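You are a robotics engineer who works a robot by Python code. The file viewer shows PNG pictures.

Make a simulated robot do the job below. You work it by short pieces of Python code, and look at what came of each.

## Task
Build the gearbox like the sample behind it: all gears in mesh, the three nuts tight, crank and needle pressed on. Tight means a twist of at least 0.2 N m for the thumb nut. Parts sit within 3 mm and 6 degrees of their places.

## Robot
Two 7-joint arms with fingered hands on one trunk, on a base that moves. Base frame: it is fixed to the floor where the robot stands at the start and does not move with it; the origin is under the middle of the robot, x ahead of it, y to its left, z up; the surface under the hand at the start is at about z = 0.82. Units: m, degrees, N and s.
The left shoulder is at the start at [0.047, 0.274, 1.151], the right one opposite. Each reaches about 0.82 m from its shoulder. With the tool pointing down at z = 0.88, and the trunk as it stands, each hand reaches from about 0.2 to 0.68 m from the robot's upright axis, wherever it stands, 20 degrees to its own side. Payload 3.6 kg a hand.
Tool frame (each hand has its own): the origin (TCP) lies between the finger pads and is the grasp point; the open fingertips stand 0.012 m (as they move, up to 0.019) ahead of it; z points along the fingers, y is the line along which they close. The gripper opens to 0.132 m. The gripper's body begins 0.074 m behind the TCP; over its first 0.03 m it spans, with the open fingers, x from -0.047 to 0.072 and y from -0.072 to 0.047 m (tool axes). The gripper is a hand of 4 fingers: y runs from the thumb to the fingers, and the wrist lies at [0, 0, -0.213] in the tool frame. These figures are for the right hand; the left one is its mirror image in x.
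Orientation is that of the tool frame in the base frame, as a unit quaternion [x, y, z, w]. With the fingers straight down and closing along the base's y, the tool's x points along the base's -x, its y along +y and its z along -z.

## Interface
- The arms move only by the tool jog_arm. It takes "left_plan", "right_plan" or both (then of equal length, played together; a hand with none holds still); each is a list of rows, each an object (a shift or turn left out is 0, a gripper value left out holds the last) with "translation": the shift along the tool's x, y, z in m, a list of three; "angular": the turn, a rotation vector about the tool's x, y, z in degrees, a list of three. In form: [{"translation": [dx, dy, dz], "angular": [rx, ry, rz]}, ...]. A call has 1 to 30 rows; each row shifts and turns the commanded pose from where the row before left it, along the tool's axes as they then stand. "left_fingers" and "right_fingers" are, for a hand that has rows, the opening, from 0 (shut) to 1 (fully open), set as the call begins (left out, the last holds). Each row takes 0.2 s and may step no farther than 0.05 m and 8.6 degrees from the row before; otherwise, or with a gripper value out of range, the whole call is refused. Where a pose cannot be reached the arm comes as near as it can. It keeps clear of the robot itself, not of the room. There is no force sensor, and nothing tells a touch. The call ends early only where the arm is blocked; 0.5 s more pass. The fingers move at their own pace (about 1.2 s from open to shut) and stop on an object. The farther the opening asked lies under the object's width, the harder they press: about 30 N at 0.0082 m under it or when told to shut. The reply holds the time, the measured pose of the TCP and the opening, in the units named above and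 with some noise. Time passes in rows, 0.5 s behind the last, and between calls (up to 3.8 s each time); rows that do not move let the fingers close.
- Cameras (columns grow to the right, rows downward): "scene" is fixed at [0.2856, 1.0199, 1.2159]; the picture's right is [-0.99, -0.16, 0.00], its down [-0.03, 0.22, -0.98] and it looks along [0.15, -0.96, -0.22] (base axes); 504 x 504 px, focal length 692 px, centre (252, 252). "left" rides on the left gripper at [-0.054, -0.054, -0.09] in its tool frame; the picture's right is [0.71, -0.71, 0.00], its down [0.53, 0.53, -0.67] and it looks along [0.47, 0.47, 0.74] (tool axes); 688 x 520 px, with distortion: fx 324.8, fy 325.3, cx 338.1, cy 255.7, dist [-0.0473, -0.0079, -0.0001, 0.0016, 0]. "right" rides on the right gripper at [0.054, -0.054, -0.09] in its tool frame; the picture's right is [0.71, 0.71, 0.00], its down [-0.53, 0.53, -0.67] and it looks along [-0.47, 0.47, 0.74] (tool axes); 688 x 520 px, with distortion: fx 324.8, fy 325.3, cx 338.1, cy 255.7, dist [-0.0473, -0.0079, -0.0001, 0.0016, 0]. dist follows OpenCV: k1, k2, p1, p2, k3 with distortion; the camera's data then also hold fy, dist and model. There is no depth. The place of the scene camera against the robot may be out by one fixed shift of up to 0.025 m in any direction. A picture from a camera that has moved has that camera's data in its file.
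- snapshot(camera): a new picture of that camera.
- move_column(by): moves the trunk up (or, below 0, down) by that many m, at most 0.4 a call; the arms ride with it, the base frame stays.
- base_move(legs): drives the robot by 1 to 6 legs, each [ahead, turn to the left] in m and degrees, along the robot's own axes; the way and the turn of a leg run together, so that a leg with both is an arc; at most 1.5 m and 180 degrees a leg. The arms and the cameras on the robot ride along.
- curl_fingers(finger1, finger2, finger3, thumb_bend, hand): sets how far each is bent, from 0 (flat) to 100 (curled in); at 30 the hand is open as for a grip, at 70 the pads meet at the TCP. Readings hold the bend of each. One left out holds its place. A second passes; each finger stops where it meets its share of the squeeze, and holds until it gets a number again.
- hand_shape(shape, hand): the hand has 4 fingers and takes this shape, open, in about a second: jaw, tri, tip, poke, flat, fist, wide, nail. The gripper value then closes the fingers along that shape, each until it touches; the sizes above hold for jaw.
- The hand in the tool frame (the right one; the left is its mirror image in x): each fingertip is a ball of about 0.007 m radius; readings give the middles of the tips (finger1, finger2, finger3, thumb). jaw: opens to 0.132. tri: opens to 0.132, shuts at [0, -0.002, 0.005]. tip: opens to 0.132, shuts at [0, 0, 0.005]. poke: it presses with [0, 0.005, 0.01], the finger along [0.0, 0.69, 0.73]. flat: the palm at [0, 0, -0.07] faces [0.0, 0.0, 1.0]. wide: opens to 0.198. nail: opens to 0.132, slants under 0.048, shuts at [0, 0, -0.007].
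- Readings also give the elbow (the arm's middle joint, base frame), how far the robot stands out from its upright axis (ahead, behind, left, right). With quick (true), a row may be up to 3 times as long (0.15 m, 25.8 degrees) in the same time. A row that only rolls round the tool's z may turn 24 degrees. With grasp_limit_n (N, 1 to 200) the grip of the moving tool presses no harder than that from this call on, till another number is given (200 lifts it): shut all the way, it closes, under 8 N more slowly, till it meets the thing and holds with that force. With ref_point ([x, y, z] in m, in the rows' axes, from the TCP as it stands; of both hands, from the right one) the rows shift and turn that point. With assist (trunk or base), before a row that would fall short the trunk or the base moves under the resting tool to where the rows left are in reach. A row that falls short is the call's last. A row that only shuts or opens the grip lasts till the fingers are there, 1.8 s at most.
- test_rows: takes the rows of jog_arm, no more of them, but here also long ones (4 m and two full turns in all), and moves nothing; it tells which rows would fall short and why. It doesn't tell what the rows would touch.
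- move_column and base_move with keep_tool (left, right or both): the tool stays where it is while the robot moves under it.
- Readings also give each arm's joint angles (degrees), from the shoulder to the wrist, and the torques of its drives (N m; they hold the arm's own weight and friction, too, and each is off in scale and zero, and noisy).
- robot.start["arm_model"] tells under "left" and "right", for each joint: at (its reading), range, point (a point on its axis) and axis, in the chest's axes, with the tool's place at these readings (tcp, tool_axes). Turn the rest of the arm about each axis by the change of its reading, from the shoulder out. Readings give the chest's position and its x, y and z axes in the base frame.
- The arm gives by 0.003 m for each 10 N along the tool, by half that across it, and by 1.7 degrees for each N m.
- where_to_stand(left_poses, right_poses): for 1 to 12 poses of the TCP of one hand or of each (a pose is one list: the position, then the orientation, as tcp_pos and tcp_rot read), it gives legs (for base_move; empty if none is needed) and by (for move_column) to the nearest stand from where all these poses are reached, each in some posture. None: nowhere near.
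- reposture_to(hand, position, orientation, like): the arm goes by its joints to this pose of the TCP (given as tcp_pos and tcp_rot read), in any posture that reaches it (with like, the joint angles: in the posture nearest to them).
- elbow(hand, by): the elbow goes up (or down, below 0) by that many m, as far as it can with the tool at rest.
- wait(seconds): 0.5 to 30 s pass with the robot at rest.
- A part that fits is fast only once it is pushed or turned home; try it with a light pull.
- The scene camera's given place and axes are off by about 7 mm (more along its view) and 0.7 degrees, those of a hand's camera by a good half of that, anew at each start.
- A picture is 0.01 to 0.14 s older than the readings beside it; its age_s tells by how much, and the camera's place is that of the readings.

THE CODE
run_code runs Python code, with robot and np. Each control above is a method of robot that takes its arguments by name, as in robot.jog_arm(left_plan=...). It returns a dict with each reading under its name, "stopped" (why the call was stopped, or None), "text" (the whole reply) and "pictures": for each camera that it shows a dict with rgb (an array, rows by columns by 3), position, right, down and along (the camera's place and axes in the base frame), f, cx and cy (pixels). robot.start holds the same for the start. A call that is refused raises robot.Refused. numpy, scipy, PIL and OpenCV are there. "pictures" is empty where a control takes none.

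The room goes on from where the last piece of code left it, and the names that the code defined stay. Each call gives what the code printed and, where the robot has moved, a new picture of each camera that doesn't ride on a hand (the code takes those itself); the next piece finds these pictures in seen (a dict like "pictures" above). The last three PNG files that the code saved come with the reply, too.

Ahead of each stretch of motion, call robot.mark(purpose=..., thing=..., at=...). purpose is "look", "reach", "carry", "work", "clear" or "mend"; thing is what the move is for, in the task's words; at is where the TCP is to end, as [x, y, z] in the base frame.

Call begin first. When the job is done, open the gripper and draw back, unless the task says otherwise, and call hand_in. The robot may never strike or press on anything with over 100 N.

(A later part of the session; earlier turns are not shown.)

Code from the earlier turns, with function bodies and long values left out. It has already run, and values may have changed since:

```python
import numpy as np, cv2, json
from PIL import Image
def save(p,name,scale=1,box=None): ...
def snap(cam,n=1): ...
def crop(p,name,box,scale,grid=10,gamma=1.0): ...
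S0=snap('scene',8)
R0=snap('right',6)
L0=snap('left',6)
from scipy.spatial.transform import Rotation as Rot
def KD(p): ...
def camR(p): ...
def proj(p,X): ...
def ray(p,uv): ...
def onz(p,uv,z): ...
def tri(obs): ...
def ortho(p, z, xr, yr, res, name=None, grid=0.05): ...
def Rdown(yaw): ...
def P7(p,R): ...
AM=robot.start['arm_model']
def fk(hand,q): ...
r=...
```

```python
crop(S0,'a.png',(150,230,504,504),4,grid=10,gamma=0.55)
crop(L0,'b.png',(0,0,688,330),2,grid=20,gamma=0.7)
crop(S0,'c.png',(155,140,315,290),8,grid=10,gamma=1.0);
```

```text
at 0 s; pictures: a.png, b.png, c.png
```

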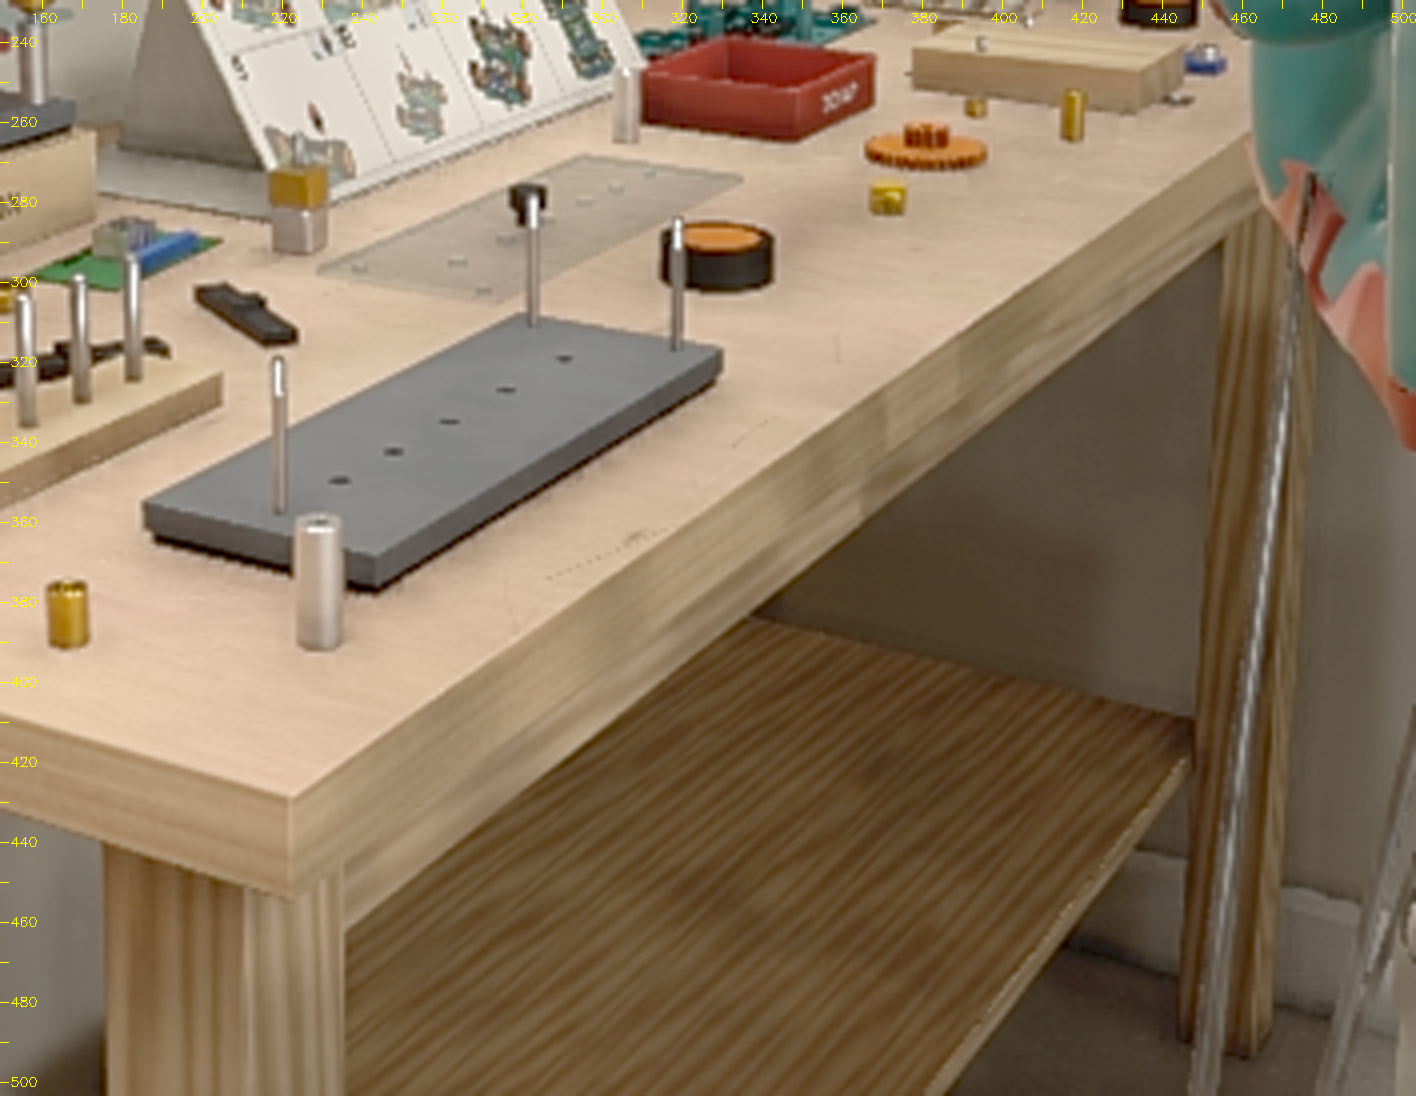

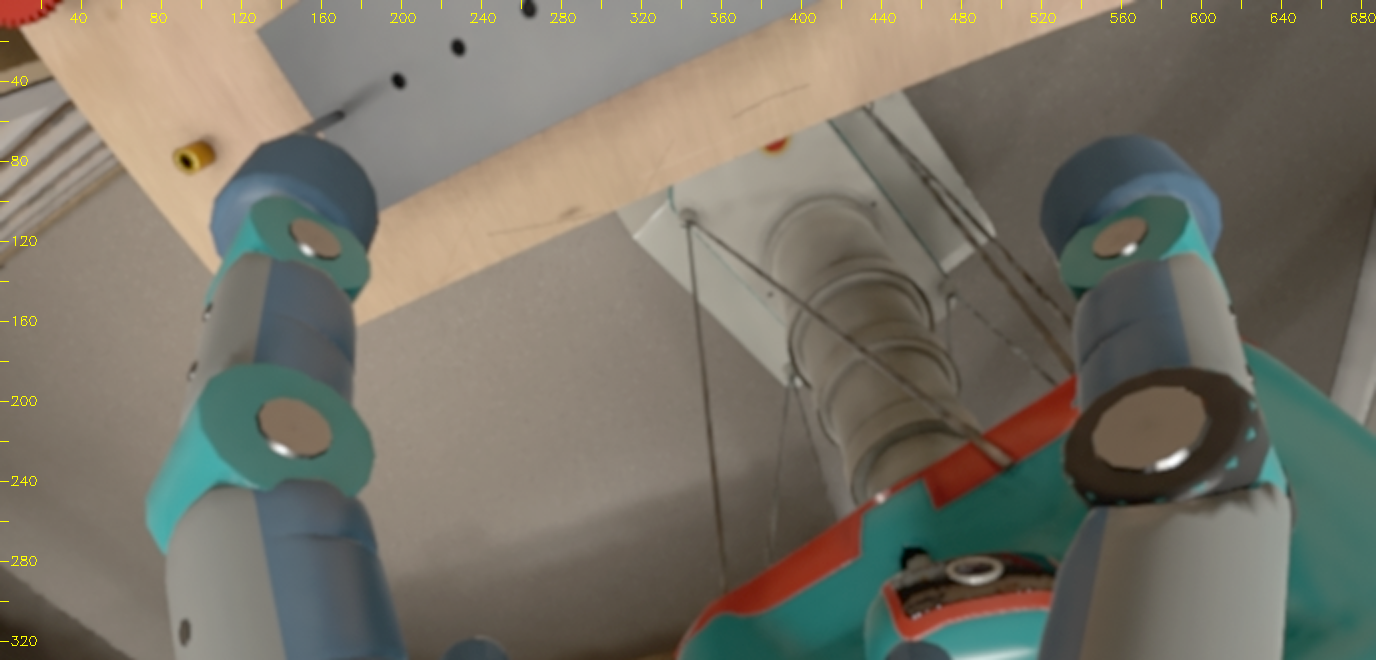

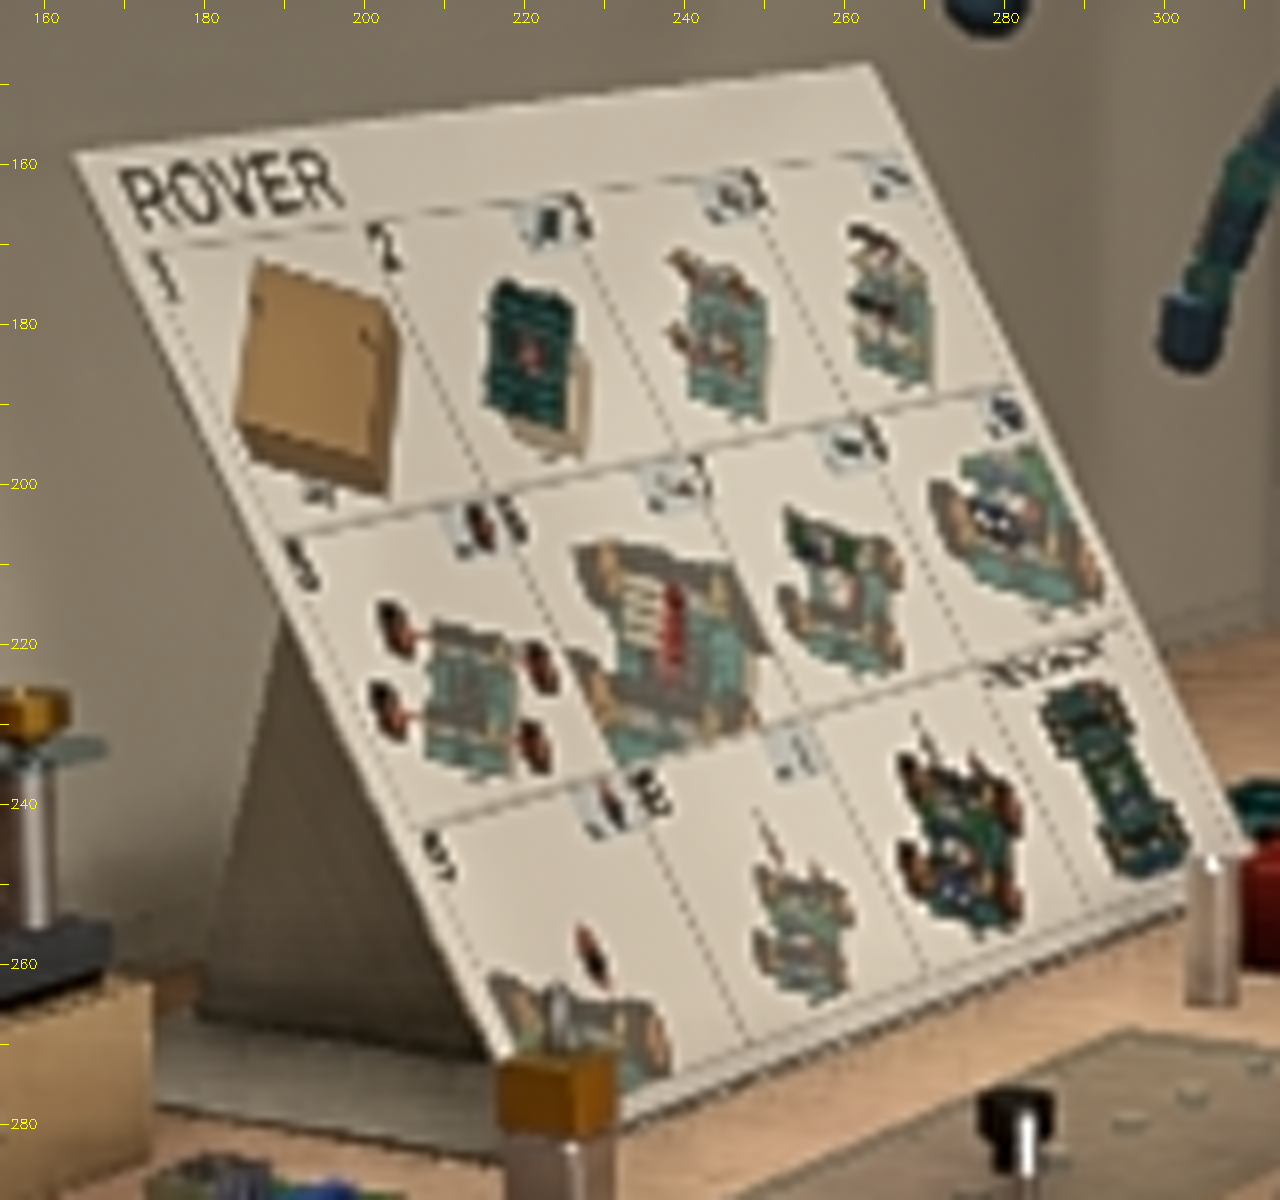

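```python
e=onz(L0,[[180,162],[565,0]],0.82); print('edge L',e)
e2=onz(R0,[[507,3],[520,180]],0.82); print('edge R',e2)
d=e[0]-e2[0]; print('angle',np.degrees(np.arctan2(d[1],d[0]))-90)
ang=np.arctan2(d[1],d[0])-np.pi/2
U=np.array([np.cos(ang),np.sin(ang),0]); V=np.array([-np.sin(ang),np.cos(ang),0])
print('edge u',e@U,e2@U)
def onu(p,uv,u):
    d=ray(p,uv)[0]; t=(u-p['position']@U)/(d@U); X=p['position']+t*d; return np.array([X@U,X@V,X[2]])
for uv in [(446,418),(383,503),(465,493),(222,428),(222,453),(236,462)]:
    print(uv,[onu(S0,uv,u).round(3) for u in (0.31,0.34,0.37)])
for z in (0.05,0.12,0.2): print(z,onz(L0,[[317,118],[305,106],[396,196],[498,117],[451,45],[344,108],[396,190],[474,147],[431,53],[387,72]],z).round(3).tolist())
# probing the stand finder for the nearest allowed stand
for u in (0.62,0.66,0.7,0.74,0.78):
    poses=[P7(U*u+V*0.3+[0,0,0.83],Rdown(0))]; rp=[P7(U*u+V*-0.2+[0,0,0.83],Rdown(0))]
    r=robot.where_to_stand(left_poses=poses,right_poses=rp); print(u,r['text'].replace('\n',' '))
```

```text
edge L [[ 0.42051376  0.19375129  0.82      ]
 [ 0.22678749 -0.26845598  0.82      ]]
edge R [[ 0.19989302 -0.33373219  0.82      ]
 [ 0.26594003 -0.17368936  0.82      ]]
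angle -22.697190993183042
edge u [0.31318688 0.31281103] [0.31318688 0.31236476]
(446, 418) [array([ 0.31 , -0.601,  0.41 ]), array([ 0.34 , -0.713,  0.355]), array([ 0.37 , -0.826,  0.3  ])]
(383, 503) [array([ 0.31 , -0.166,  0.404]), array([ 0.34 , -0.249,  0.349]), array([ 0.37 , -0.332,  0.293])]
(465, 493) [array([ 0.31 , -0.868,  0.055]), array([ 0.34 , -0.999, -0.024]), array([ 0.37 , -1.13 , -0.104])]
(222, 428) [array([0.31 , 0.411, 0.82 ]), array([0.34 , 0.367, 0.794]), array([0.37 , 0.324, 0.767])]
(222, 453) [array([0.31 , 0.412, 0.787]), array([0.34 , 0.368, 0.758]), array([0.37 , 0.324, 0.729])]
(236, 462) [array([0.31, 0.38, 0.76]), array([0.34 , 0.335, 0.729]), array([0.37 , 0.289, 0.698])]
0.05 [[0.174, 0.234, 0.05], [0.232, 0.233, 0.05], [-0.283, 0.236, 0.05], [-0.282, -0.236, 0.05], [0.032, -0.238, 0.05], [0.13, 0.141, 0.05], [-0.26, 0.217, 0.05], [-0.322, -0.113, 0.05], [0.058, -0.178, 0.05], [0.113, -0.041, 0.05]]
0.12 [[0.187, 0.214, 0.12], [0.242, 0.213, 0.12], [-0.243, 0.215, 0.12], [-0.241, -0.228, 0.12], [0.054, -0.23, 0.12], [0.146, 0.127, 0.12], [-0.221, 0.198, 0.12], [-0.279, -0.113, 0.12], [0.078, -0.174, 0.12], [0.13, -0.045, 0.12]]
0.2 [[0.203, 0.191, 0.2], [0.254, 0.19, 0.2], [-0.197, 0.192, 0.2], [-0.195, -0.219, 0.2], [0.079, -0.221, 0.2], [0.165, 0.11, 0.2], [-0.177, 0.177, 0.2], [-0.231, -0.113, 0.2], [0.101, -0.169, 0.2], [0.15, -0.049, 0.2]]
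0.62 legs: [[0.0, -45.0], [0.1061, 0.0], [0.0, 30.0]] by: -0.2
0.66 legs: [[0.0, -45.0], [0.1061, 0.0], [0.0, 30.0]] by: -0.2
0.7 legs: [[0.0, 26.6], [0.1677, 0.0], [0.0, -41.6]] by: -0.2
0.74 legs: None by: None
0.78 legs: None by: None
at 0 s; pictures: scene
```

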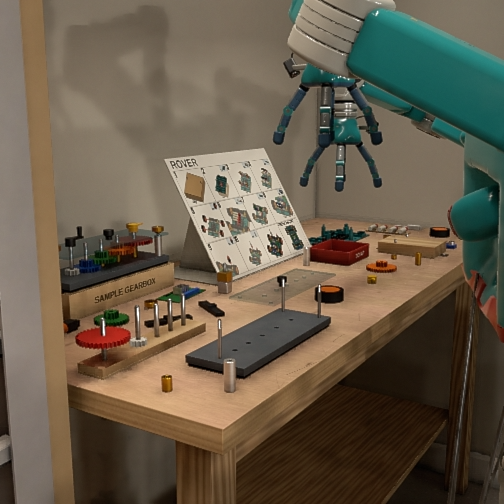

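```python
Z=np.array([0,0,1.])
def W(u,v,z): return U*u+V*v+Z*z
def T(X): X=np.asarray(X); return np.stack([X@U,X@V,X[...,2]],-1)
np.set_printoptions(precision=4,suppress=True,linewidth=160)
robot.mark(purpose='reach',thing='shafts in the rack',at=[0.386,-0.2,1.15])
r=robot.base_move(legs=[[0.075,-22.7]])
print(r['text'])
R1=snap('right',6); L1=snap('left',6)
save(R1,'a.png',2); save(L1,'b.png',2)
```

```text
t: 2.0
left_tcp_pos: [0.3831, -0.1834, 1.1522]
left_tcp_rot: [0.195, 0.981, 0.0, -0.001]
left_grip_width: 0.1318
left_shape: jaw
left_bend: [30.0, 30.0, 30.0, 30.0]
left_fingertips: [[-0.0736, 0.0004, 0.0055], [-0.0001, 0.0736, 0.0056], [0.0729, -0.0006, 0.0045], [-0.0005, -0.0727, 0.0046]]
left_joint angles: [117.4, 21.5, -62.5, 80.8, -66.0, 103.3, 0.1]
left_joint torques: [9.69, 5.45, 4.5, -0.6, 0.02, 0.09, 0.18]
left_elbow: [0.4648, 0.081, 1.2898]
right_tcp_pos: [0.2431, -0.488, 1.0492]
right_tcp_rot: [0.196, 0.981, 0.0, -0.001]
right_grip_width: 0.1321
right_shape: jaw
right_bend: [30.0, 30.0, 30.0, 30.0]
right_fingertips: [[0.0729, 0.0004, 0.005], [0.0002, 0.0724, 0.0048], [-0.0721, -0.0002, 0.0051], [-0.0004, -0.0722, 0.0047]]
right_joint angles: [52.1, 92.2, -24.6, 122.7, -71.1, 104.8, 138.8]
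right_joint torques: [6.65, 6.66, 4.6, -1.23, 0.09, 0.05, 0.0]
right_elbow: [-0.0171, -0.5845, 1.1825]
trunk travel left (down, up): [-0.4, 0.276]
robot x, y, heading: [0.0769, 0.0, -22.5]
stands out: [0.432, 0.25, 0.343, 0.643]
chest position: [0.0868, -0.0037, 1.123]
chest axes: [[0.9231, -0.3826, -0.0392], [0.3829, 0.9238, -0.0001], [0.0363, -0.0149, 0.9992]]
at 2 s; pictures: scene, a.png, b.png
```

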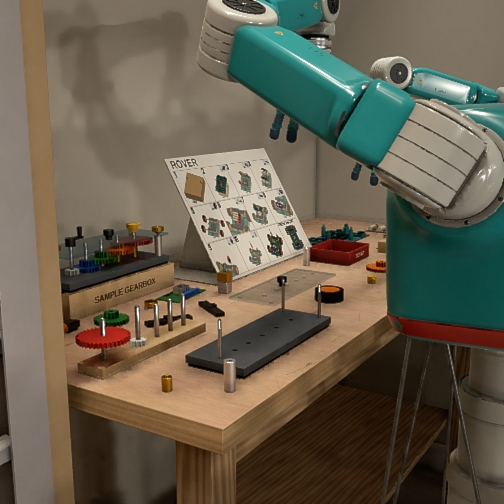

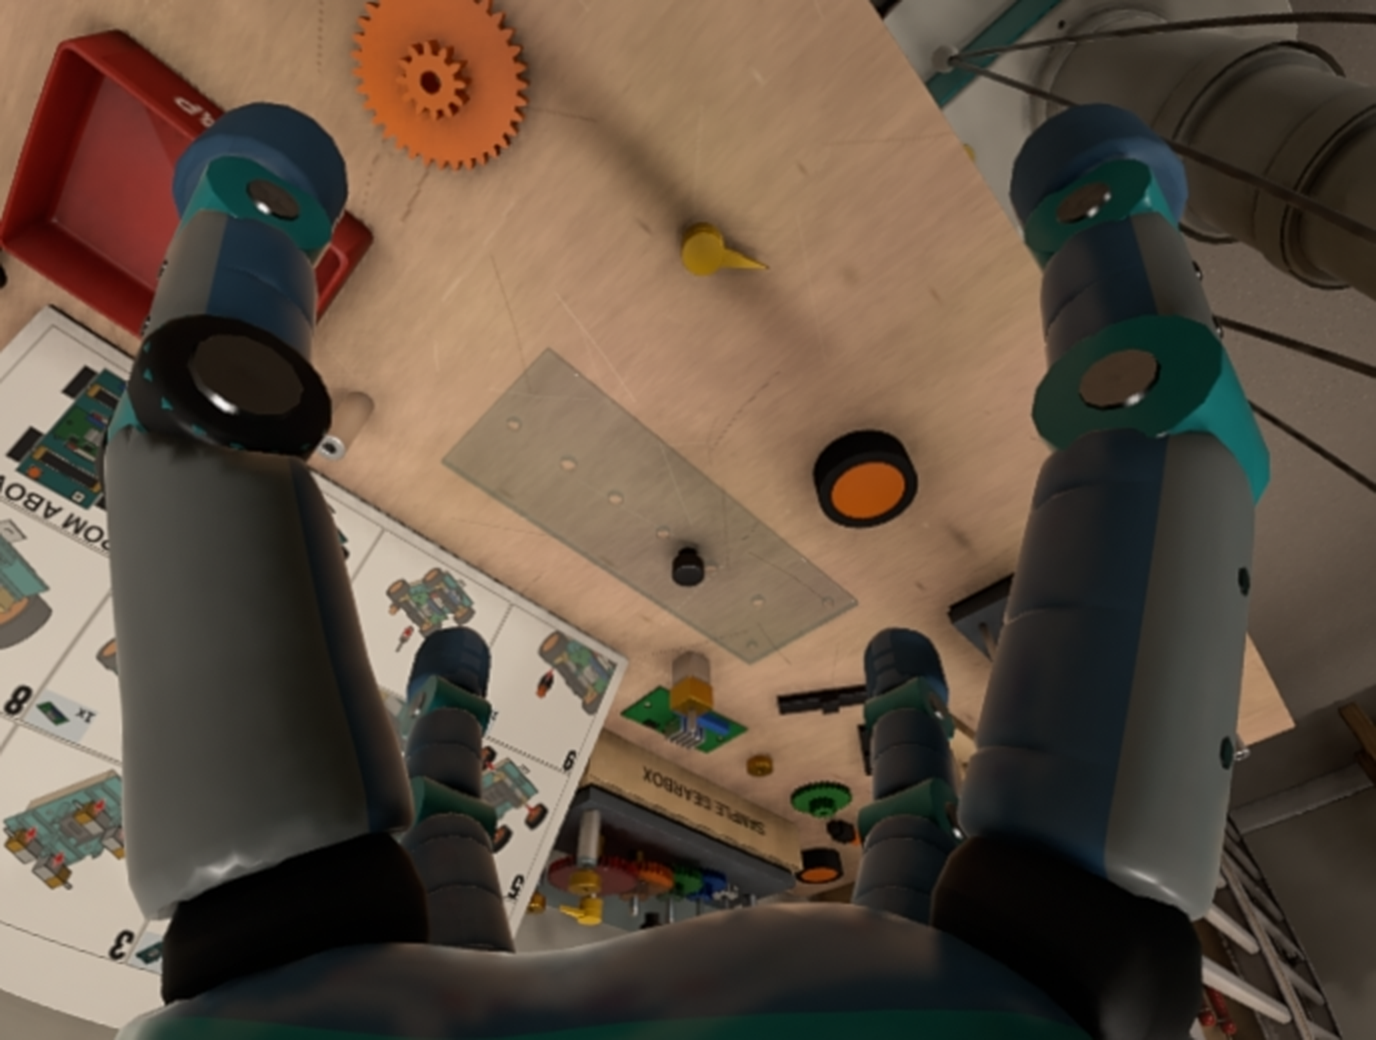

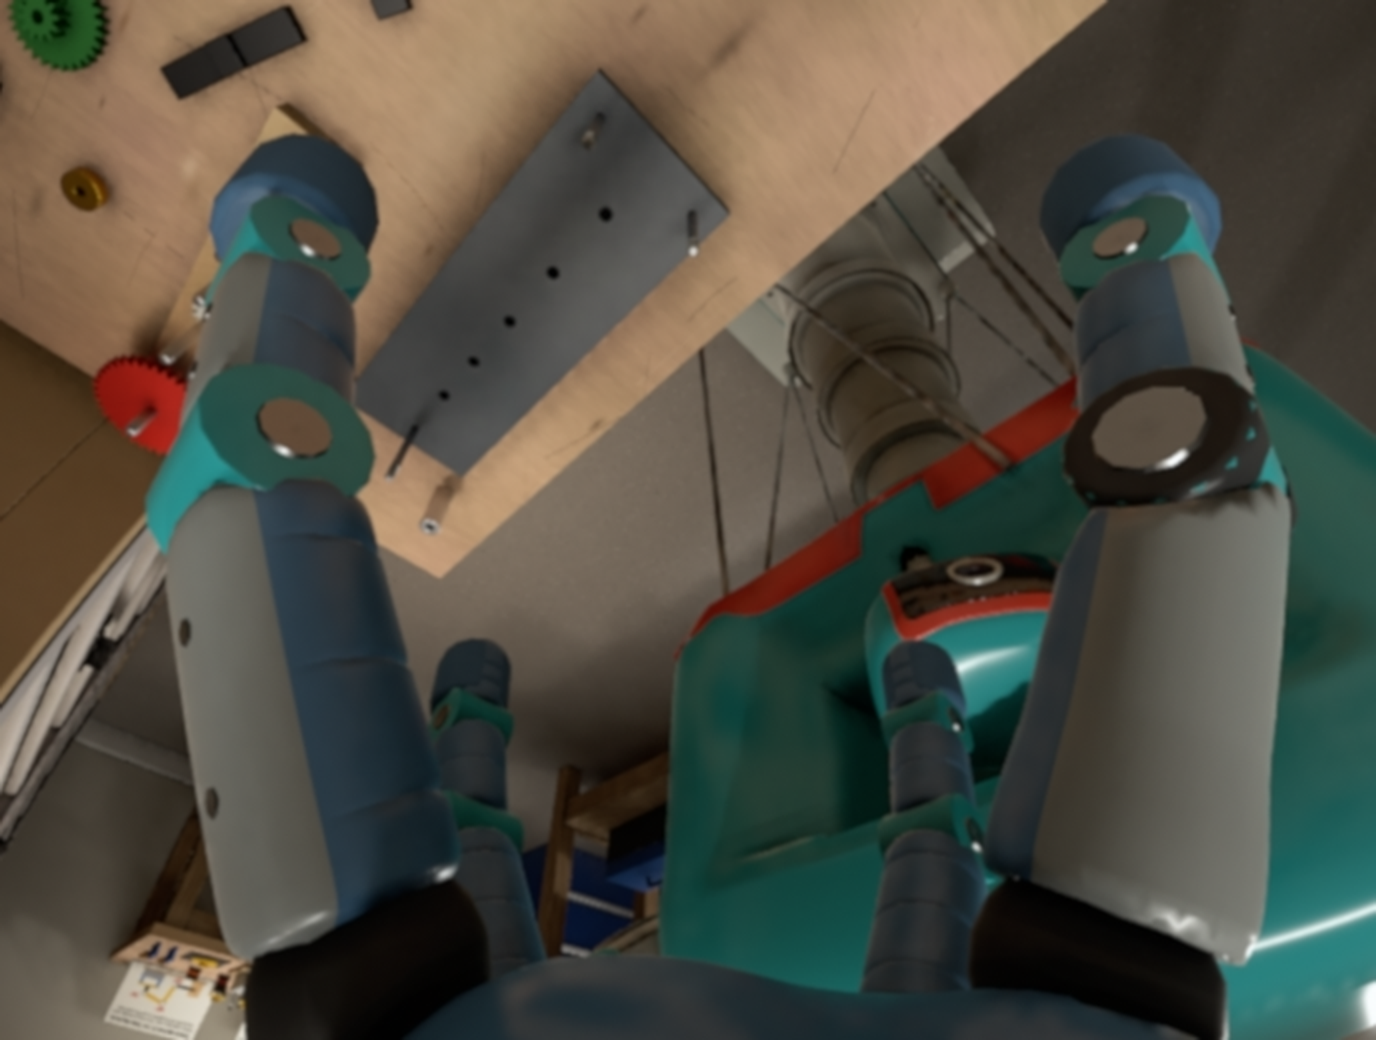

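```python
A=[]
for i in range(12):
    q=robot.snapshot(camera='left'); p=q['pictures']['left']; A.append(np.r_[p['position'],p['right'],p['along']])
A=np.array(A); print(q['text'],q['taken']); print(A[:4]); print(A.std(0))
CAMT={'left':dict(p=np.array([-0.054,-0.054,-0.09])),'right':dict(p=np.array([0.054,-0.054,-0.09]))}
# nominal camera axes in tool frame from the start pictures
for h,P in (('left',L0),('right',R0)):
    Rt=Rot.from_quat(robot.start[h+'_tcp_rot']).as_matrix()
    print(h,(P['position']-robot.start[h+'_tcp_pos'])@Rt); print(Rt.T@camR(P))
for h,P in (('left',L1),('right',R1)):
    Rt=Rot.from_quat(r[h+'_tcp_rot']).as_matrix()
    print(h,(P['position']-r[h+'_tcp_pos'])@Rt); print(Rt.T@camR(P))
print(robot.test_rows(left_plan=[{'translation':[0,0,0]}])['text'])
print(robot.test_rows(left_plan=[{'translation':[0.04,0,0],'angular':[0,0,90]}])['text'])
print(r.keys())
```

```text
taken 
[[ 0.4112 -0.2538  1.2411 -0.9243 -0.3818 -0.     -0.2558  0.6194 -0.7421]
 [ 0.4112 -0.2538  1.2411 -0.9243 -0.3818 -0.     -0.2558  0.6194 -0.7421]
 [ 0.4112 -0.2538  1.2411 -0.9243 -0.3818 -0.     -0.2558  0.6194 -0.7421]
 [ 0.4112 -0.2538  1.2411 -0.9243 -0.3818 -0.     -0.2558  0.6194 -0.7421]]
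[0. 0. 0. 0. 0. 0. 0. 0. 0.]
left [-0.0551 -0.0537 -0.0902]
[[ 0.7063  0.5272  0.4724]
 [-0.7079  0.5268  0.4705]
 [-0.0008 -0.6667  0.7453]]
right [ 0.0535 -0.0527 -0.0904]
[[ 0.7071 -0.5251 -0.4735]
 [ 0.7071  0.5257  0.4729]
 [ 0.0006 -0.6692  0.7431]]
left [-0.0527 -0.0543 -0.089 ]
[[ 0.708   0.5255  0.4719]
 [-0.7062  0.5252  0.4748]
 [ 0.0017 -0.6694  0.7429]]
right [ 0.0529 -0.053  -0.0915]
[[ 0.7072 -0.5262 -0.4722]
 [ 0.7071  0.5257  0.4729]
 [-0.0006 -0.6683  0.7439]]
every row is in reach
left fingertips at the last pose, as now bent (base frame): [[0.449, -0.211, 1.148], [0.41, -0.115, 1.149], [0.314, -0.155, 1.149], [0.354, -0.25, 1.149]]
every row is in reach
left fingertips at the last pose, as now bent (base frame): [[0.317, -0.235, 1.149], [0.412, -0.195, 1.149], [0.373, -0.1, 1.149], [0.277, -0.139, 1.149]]
dict_keys(['stopped', 'text', 't', 'left_tcp_pos', 'left_tcp_rot', 'left_grip_width', 'left_shape', 'left_bend', 'left_fingertips', 'left_joint angles', 'left_joint torques', 'left_elbow', 'right_tcp_pos', 'right_tcp_rot', 'right_grip_width', 'right_shape', 'right_bend', 'right_fingertips', 'right_joint angles', 'right_joint torques', 'right_elbow', 'trunk travel left (down, up)', 'robot x, y, heading', 'stands out', 'chest position', 'chest axes', 'pictures'])
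at 2 s; pictures: scene
```

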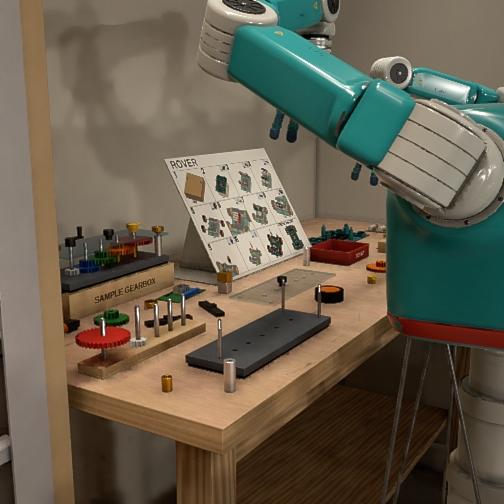

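```python
def orthoT(p,z,ur,vr,res,name=None,grid=0.05,gamma=1.0):
    us=np.arange(ur[1],ur[0],-res); vs=np.arange(vr[1],vr[0],-res)
    Vv,Uu=np.meshgrid(vs,us)
    X=Uu.reshape(-1,1)*U+Vv.reshape(-1,1)*V+z*Z
    uv=proj(p,X).reshape(*Uu.shape,2).astype(np.float32)
    a=cv2.remap(p['rgb'],uv[...,0],uv[...,1],cv2.INTER_CUBIC).copy()
    if gamma!=1: a=(255*(a/255.)**gamma).astype(np.uint8)
    if grid:
        for x in np.arange(np.ceil(ur[0]/grid)*grid,ur[1],grid):
            r=int(round((ur[1]-x)/res)); cv2.line(a,(0,r),(10,r),(255,255,0),1); cv2.putText(a,'%.3f'%x,(12,r+4),cv2.FONT_HERSHEY_SIMPLEX,0.4,(255,255,0),1)
            for y in np.arange(np.ceil(vr[0]/grid)*grid,vr[1],grid):
                c=int(round((vr[1]-y)/res)); cv2.circle(a,(c,r),1,(0,255,255),-1)
        for y in np.arange(np.ceil(vr[0]/grid)*grid,vr[1],grid):
            c=int(round((vr[1]-y)/res)); cv2.line(a,(c,0),(c,10),(255,255,0),1); cv2.putText(a,'%.3f'%y,(c-18,22),cv2.FONT_HERSHEY_SIMPLEX,0.4,(255,255,0),1)
    if name: Image.fromarray(a).save(name)
    return a
def blob(p,uv,rad=6,dark=True,ch=None):
    g=p['rgb'].astype(float); g=g.mean(2) if ch is None else g@np.array(ch)
    c=np.array(uv,float)
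    for it in range(4):
        x0,y0=int(round(c[0])),int(round(c[1])); R=int(rad+2)
        ys,xs=np.mgrid[max(0,y0-R):min(g.shape[0],y0+R+1),max(0,x0-R):min(g.shape[1],x0+R+1)]
        w=g[ys,xs]; rr=np.hypot(xs-c[0],ys-c[1])
        bg=np.median(w[(rr>rad-1)&(rr<rad+2)])
        s=(bg-w) if dark else (w-bg); m=s[rr<=rad].max()
        s=np.clip((s/m-0.2)/0.6,0,1)*(rr<=rad)
        c=np.array([(s*xs).sum(),(s*ys).sum()])/s.sum()
    return c
hL1=[blob(L1,np.array(x)/2-0.25) for x in [(444,395),(474,361),(510,321),(553,272),(605,214)]]
hL0=[blob(L0,np.array(x)/2-0.25,7) for x in [(398,81),(458,47)]]
hS=[blob(S0,x,5) for x in [(234.5,349.5),(248,342.5),(261.5,335),(275.5,327),(290.5,319)]]
hR0=[blob(R0,x,5) for x in [(446,307),(439.5,284.2)]]
for i in range(5):
    obs=[(L1,hL1[i]),(S0,hS[i])]
    if i<2: obs.append((L0,hL0[i]))
    if i>2: obs.append((R0,hR0[i-3]))
    X,e=tri(obs); print(i,T(X),e)
for i in range(2): X,e=tri([(L1,hL1[i]),(L0,hL0[i])]); print('L',T(X),e)
for i in range(3,5): X,e=tri([(L1,hL1[i]),(R0,hR0[i-3])]); print('LR',T(X),e)
orthoT(L1,0.82,(0.28,0.9),(-0.1,0.6),0.0006,'a.png',gamma=0.8)
orthoT(R1,0.82,(0.28,1.0),(-0.65,0.5),0.0009,'b.png',gamma=0.8)
crop(R1,'c.png',(250,350,450,475),7,gamma=0.7);
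```

```text
0 [0.4208 0.2177 0.8384] [array([ 0.2, -1.7]), array([-1.4, -0.8]), array([1. , 3.4])]
1 [0.4206 0.1796 0.838 ] [array([ 0.3, -1.7]), array([-1.4, -0.7]), array([1. , 3.6])]
2 [0.418  0.1394 0.8378] [array([0.9, 0.2]), array([-0.7, -0.1])]
3 [0.4214 0.0944 0.8418] [array([-2.4,  0.5]), array([-2.8, -2.5]), array([ 3.4, -5.1])]
4 [0.4211 0.0445 0.8412] [array([-2.4,  0.6]), array([-2.8, -2.3]), array([ 3.7, -5.3])]
L [0.4226 0.2106 0.8525] [array([-0.9, -0.1]), array([1.1, 0.8])]
L [0.4224 0.1741 0.8516] [array([-0.9, -0.2]), array([1.1, 0.9])]
LR [0.425  0.0847 0.8571] [array([-1.7, -2.2]), array([ 2.4, -0. ])]
LR [0.4247 0.0372 0.8556] [array([-1.7, -2.4]), array([ 2.5, -0.1])]
at 2 s; pictures: a.png, b.png, c.png
```

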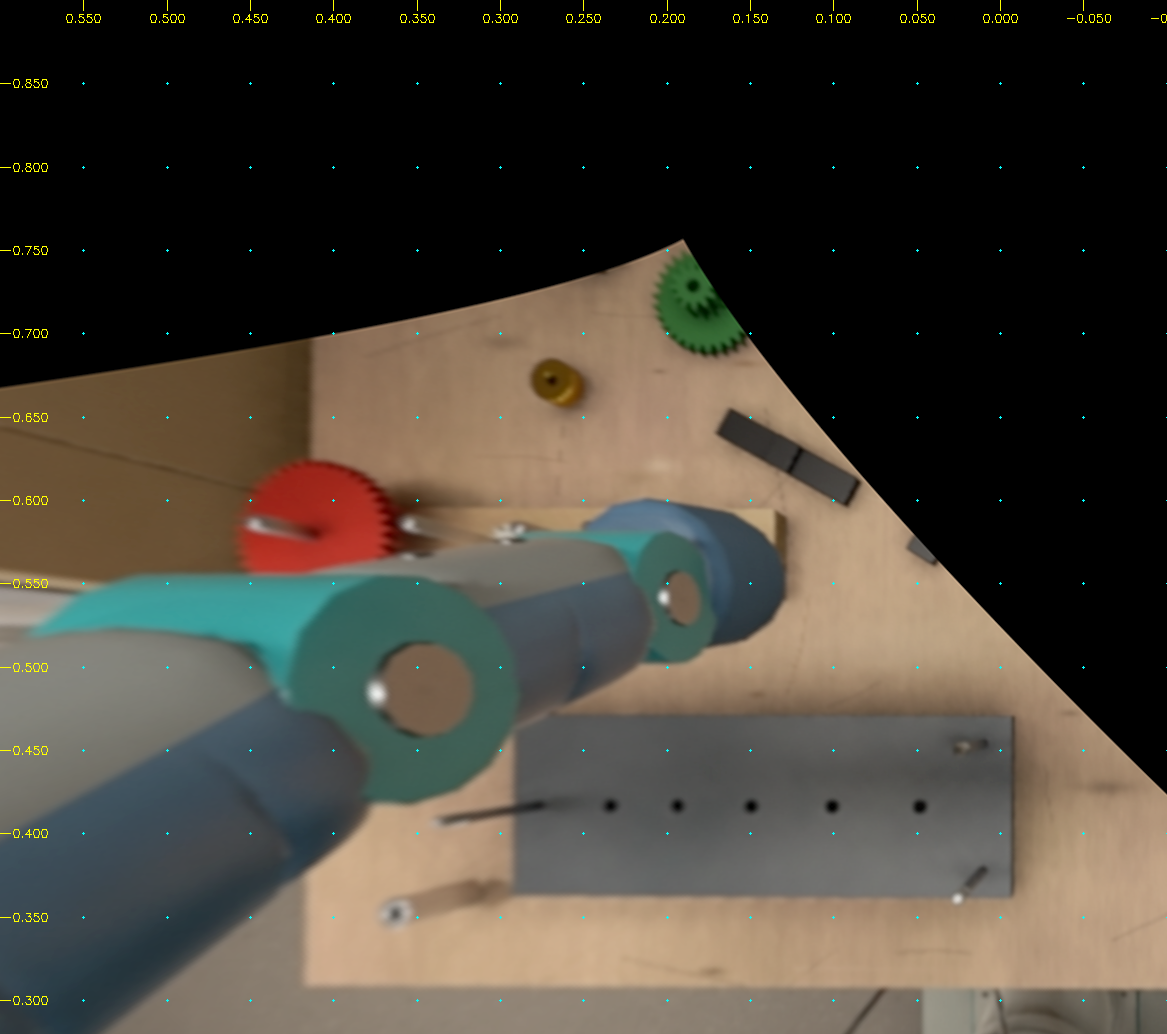

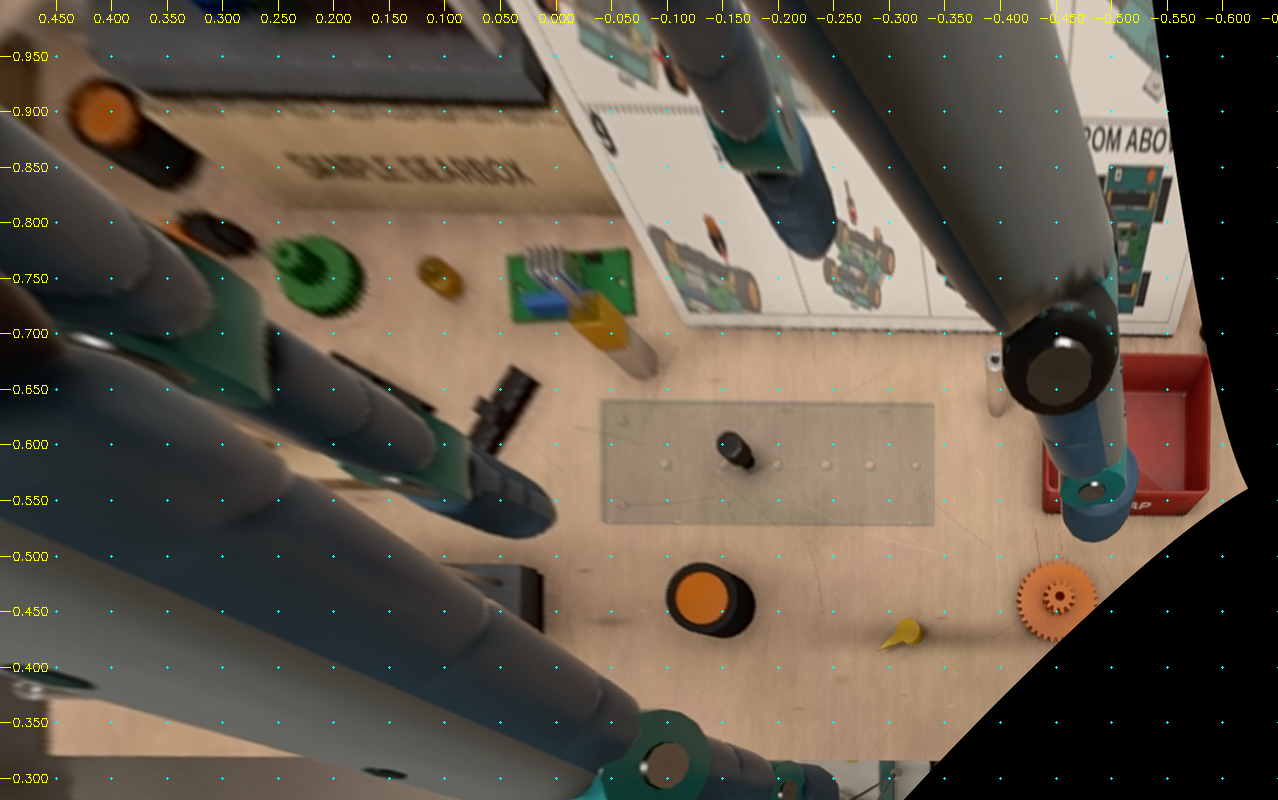

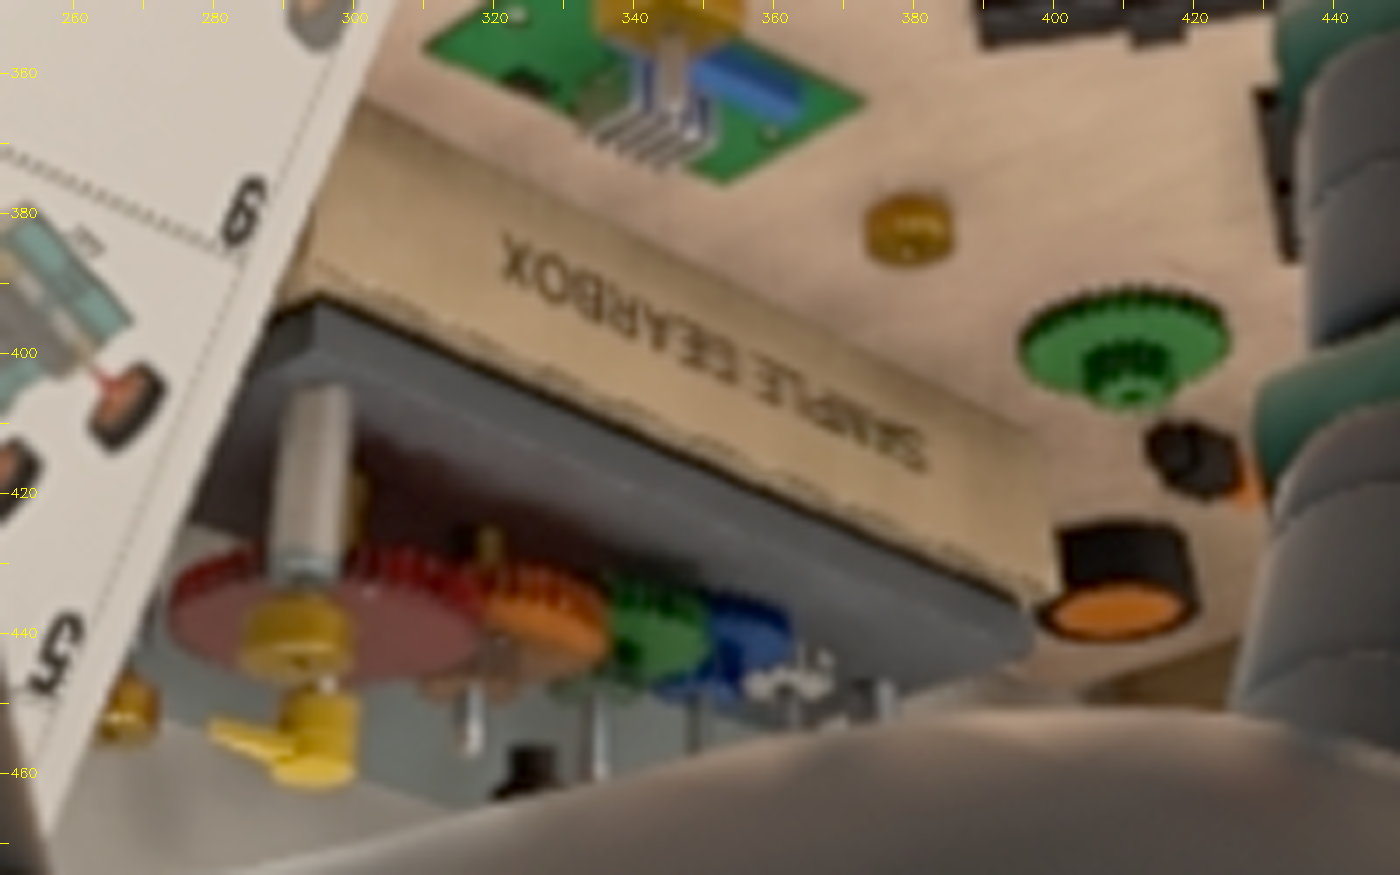

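```python
ANG=np.degrees(ang)
RCT={'left':np.array([[.70711,.5263,.4723],[-.70711,.5263,.4723],[0,-.66793,.7443]]),'right':np.array([[.70711,-.5263,-.4723],[.70711,.5263,.4723],[0,-.66793,.7443]])}
for h in RCT:
    a,s,b=np.linalg.svd(RCT[h]); RCT[h]=a@b
def Raz(hand,az):
    # tool down, camera looking along azimuth az (table frame, deg)
    return Rdown(ANG+az-(135 if hand=='left' else 45))
def azof(hand,R):
    d=R.apply(RCT[hand][:,2]); return (np.degrees(np.arctan2(d@V,d@U)))%360
CMD={}; LAST=r; LOG=[]
def meas(hand,r=None):
    r=r or LAST
    return np.array(r[hand+'_tcp_pos']),Rot.from_quat(r[hand+'_tcp_rot'])
for h in ('left','right'):
    p,R=meas(h); CMD[h]=(p,Raz(h,azof(h,R)))
def rows_from(p,R,poses):
    rows=[]
    for p2,R2 in poses:
        rows.append({'translation':[float(x) for x in R.inv().apply(p2-p)],'angular':[float(x) for x in np.degrees((R.inv()*R2).as_rotvec())]})
        p,R=p2,R2
    return rows
from scipy.interpolate import CubicSpline, PchipInterpolator
def path(hand,wps,step=0.04,astep=8.0,n=None,ease=True,start=None):
    """wps: list of (pos(world), az or None[, tilt Rotation]); az is unwrapped relative to the present one"""
    p0,R0_=start or CMD[hand]
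    a0=azof(hand,R0_)
    tilt0=(R0_*Raz(hand,a0).inv()).as_rotvec()
    pts=[np.r_[p0,a0,tilt0]]; 
    for w in wps:
        a=pts[-1][3] if (len(w)<2 or w[1] is None) else w[1]
        tl=pts[-1][4:] if len(w)<3 else np.array(w[2])
        pts.append(np.r_[w[0],a,tl])
    pts=np.array(pts)
    cost=lambda d: np.maximum(np.linalg.norm(d[:,:3],axis=1)/step,np.sqrt(d[:,3]**2+(np.degrees(d[:,4:])**2).sum(1))/astep)
    s=np.r_[0,np.cumsum(np.maximum(cost(np.diff(pts,axis=0)),1e-6))]
    f=PchipInterpolator(s,pts,axis=0)
    ss=np.linspace(0,s[-1],600); D=f(ss); c=np.r_[0,np.cumsum(cost(np.diff(D,axis=0))+1e-12)]
    L=c[-1]
    N=n or max(1,int(np.ceil(L+(1.0 if (ease and L>1.5) else 0))))
    w=np.ones(N)
    if ease and N>=3: w[0]=0.55; w[-1]=0.45
    t=np.cumsum(w)/w.sum()*L
    Q=f(np.interp(t,c,ss)); Q[-1]=pts[-1]
    return [(q[:3],Rot.from_rotvec(q[4:])*Raz(hand,q[3])) for q in Q]
def show(r,hands=('left','right')):
    for h in hands:
        p,R=meas(h,r); zt=R.apply([0,0,1.])
        print(h,'T',T(p),'cmd',T(CMD[h][0]),'az %.1f'%azof(h,R),'tilt',np.degrees(T(zt)[:2]).round(2),'w',r[h+'_grip_width'],'q',r[h+'_joint angles'],'elb',T(np.array(r[h+'_elbow'])).round(3))
    if r['stopped']: print('STOPPED',r['stopped'])
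    extra=[l for l in r['text'].split('\n') if not l.startswith(('t:','left_','right_','trunk','robot x','stands','chest'))]
    if extra: print(extra)
def run(left=None,right=None,lf=None,rf=None,test=False,quiet=False,**kw):
    global LAST
    P={'left':left,'right':right}; N=max(len(x) for x in P.values() if x)
    a={}
    for h in P:
        if P[h]:
            P[h]=list(P[h])+[P[h][-1]]*(N-len(P[h]))
            a[h+'_plan']=rows_from(*CMD[h],P[h])
    if test:
        t=robot.test_rows(**a); print(t['text']); return t
    if lf is not None: a['left_fingers']=float(lf)
    if rf is not None: a['right_fingers']=float(rf)
    r=robot.jog_arm(**a,**kw); LAST=r; LOG.append((a,{k:v for k,v in r.items() if k not in('pictures','text')}))
    for h in P:
        if P[h]: CMD[h]=P[h][-1]
    if not quiet or r['stopped']: show(r,[h for h in P if P[h]])
    return r
def roll(hand,deg,per=22):
    p,R=CMD[hand]; a=azof(hand,R); n=int(np.ceil(abs(deg)/per))
    return [(p,Rot.from_euler('z',deg*(i+1)/n,degrees=True)*R) for i in range(n)]
show(r)
pl=path('left',[(W(0.50,0.04,1.12),80)],n=10); prr=roll('right',205)
run(pl,prr,test=True)
```

```text
left T [ 0.4242 -0.0214  1.1522] cmd [ 0.4242 -0.0214  1.1522] az 135.3 tilt [-0.11 -0.02] w 0.1318 q [117.4, 21.5, -62.5, 80.8, -66.0, 103.3, 0.1] elb [0.398 0.254 1.29 ]
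right T [ 0.4126 -0.3564  1.0492] cmd [ 0.4126 -0.3564  1.0492] az 45.2 tilt [-0.11 -0.02] w 0.1321 q [52.1, 92.2, -24.6, 122.7, -71.1, 104.8, 138.8] elb [ 0.21  -0.546  1.182]
every row is in reach
left fingertips at the last pose, as now bent (base frame): [[0.491, -0.227, 1.116], [0.547, -0.14, 1.116], [0.46, -0.084, 1.116], [0.404, -0.171, 1.116]]
right fingertips at the last pose, as now bent (base frame): [[0.314, -0.484, 1.045], [0.246, -0.559, 1.045], [0.171, -0.49, 1.045], [0.239, -0.414, 1.045]]
at 2 s; pictures: scene
```

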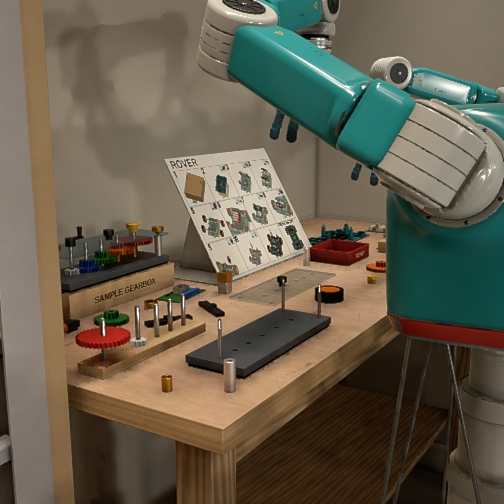

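```python
robot.mark(purpose='look',thing='gearbox parts and sample',at=W(0.50,0.04,1.12).tolist())
r=run(path('left',[(W(0.50,0.04,1.12),75)],n=9),roll('right',135,16))
PICS={'L0':L0,'L1':L1,'R0':R0,'R1':R1,'S0':S0}
def pic(hand,name,n=4,sv=None):
    P=snap(hand,n); P['hand']=hand; P['cmd']=CMD[hand]; P['r']={k:v for k,v in LAST.items() if k not in('pictures','text')}; PICS[name]=P
    if sv: save(P,sv,2)
    return P
L2=pic('left','L2',6,'a.png'); R2=pic('right','R2',6,'b.png')
```

```text
left T [0.4982 0.0376 1.1219] cmd [0.5  0.04 1.12] az 75.1 tilt [-0.22 -0.29] w 0.1318 q [112.0, 29.7, -68.6, 79.8, -69.0, 100.8, -73.0] elb [0.409 0.306 1.274]
right T [ 0.4113 -0.3563  1.0492] cmd [ 0.4126 -0.3564  1.0492] az 180.3 tilt [-0.36 -0.05] w 0.1321 q [52.6, 92.2, -25.2, 122.6, -70.9, 104.8, 3.8] elb [ 0.211 -0.544  1.183]
["left joints allow a turn about the tool's z of: [100.0, -290.0]", "right joints allow a turn about the tool's z of: [170.0, -170.0]"]
at 5 s; pictures: scene, a.png, b.png
```

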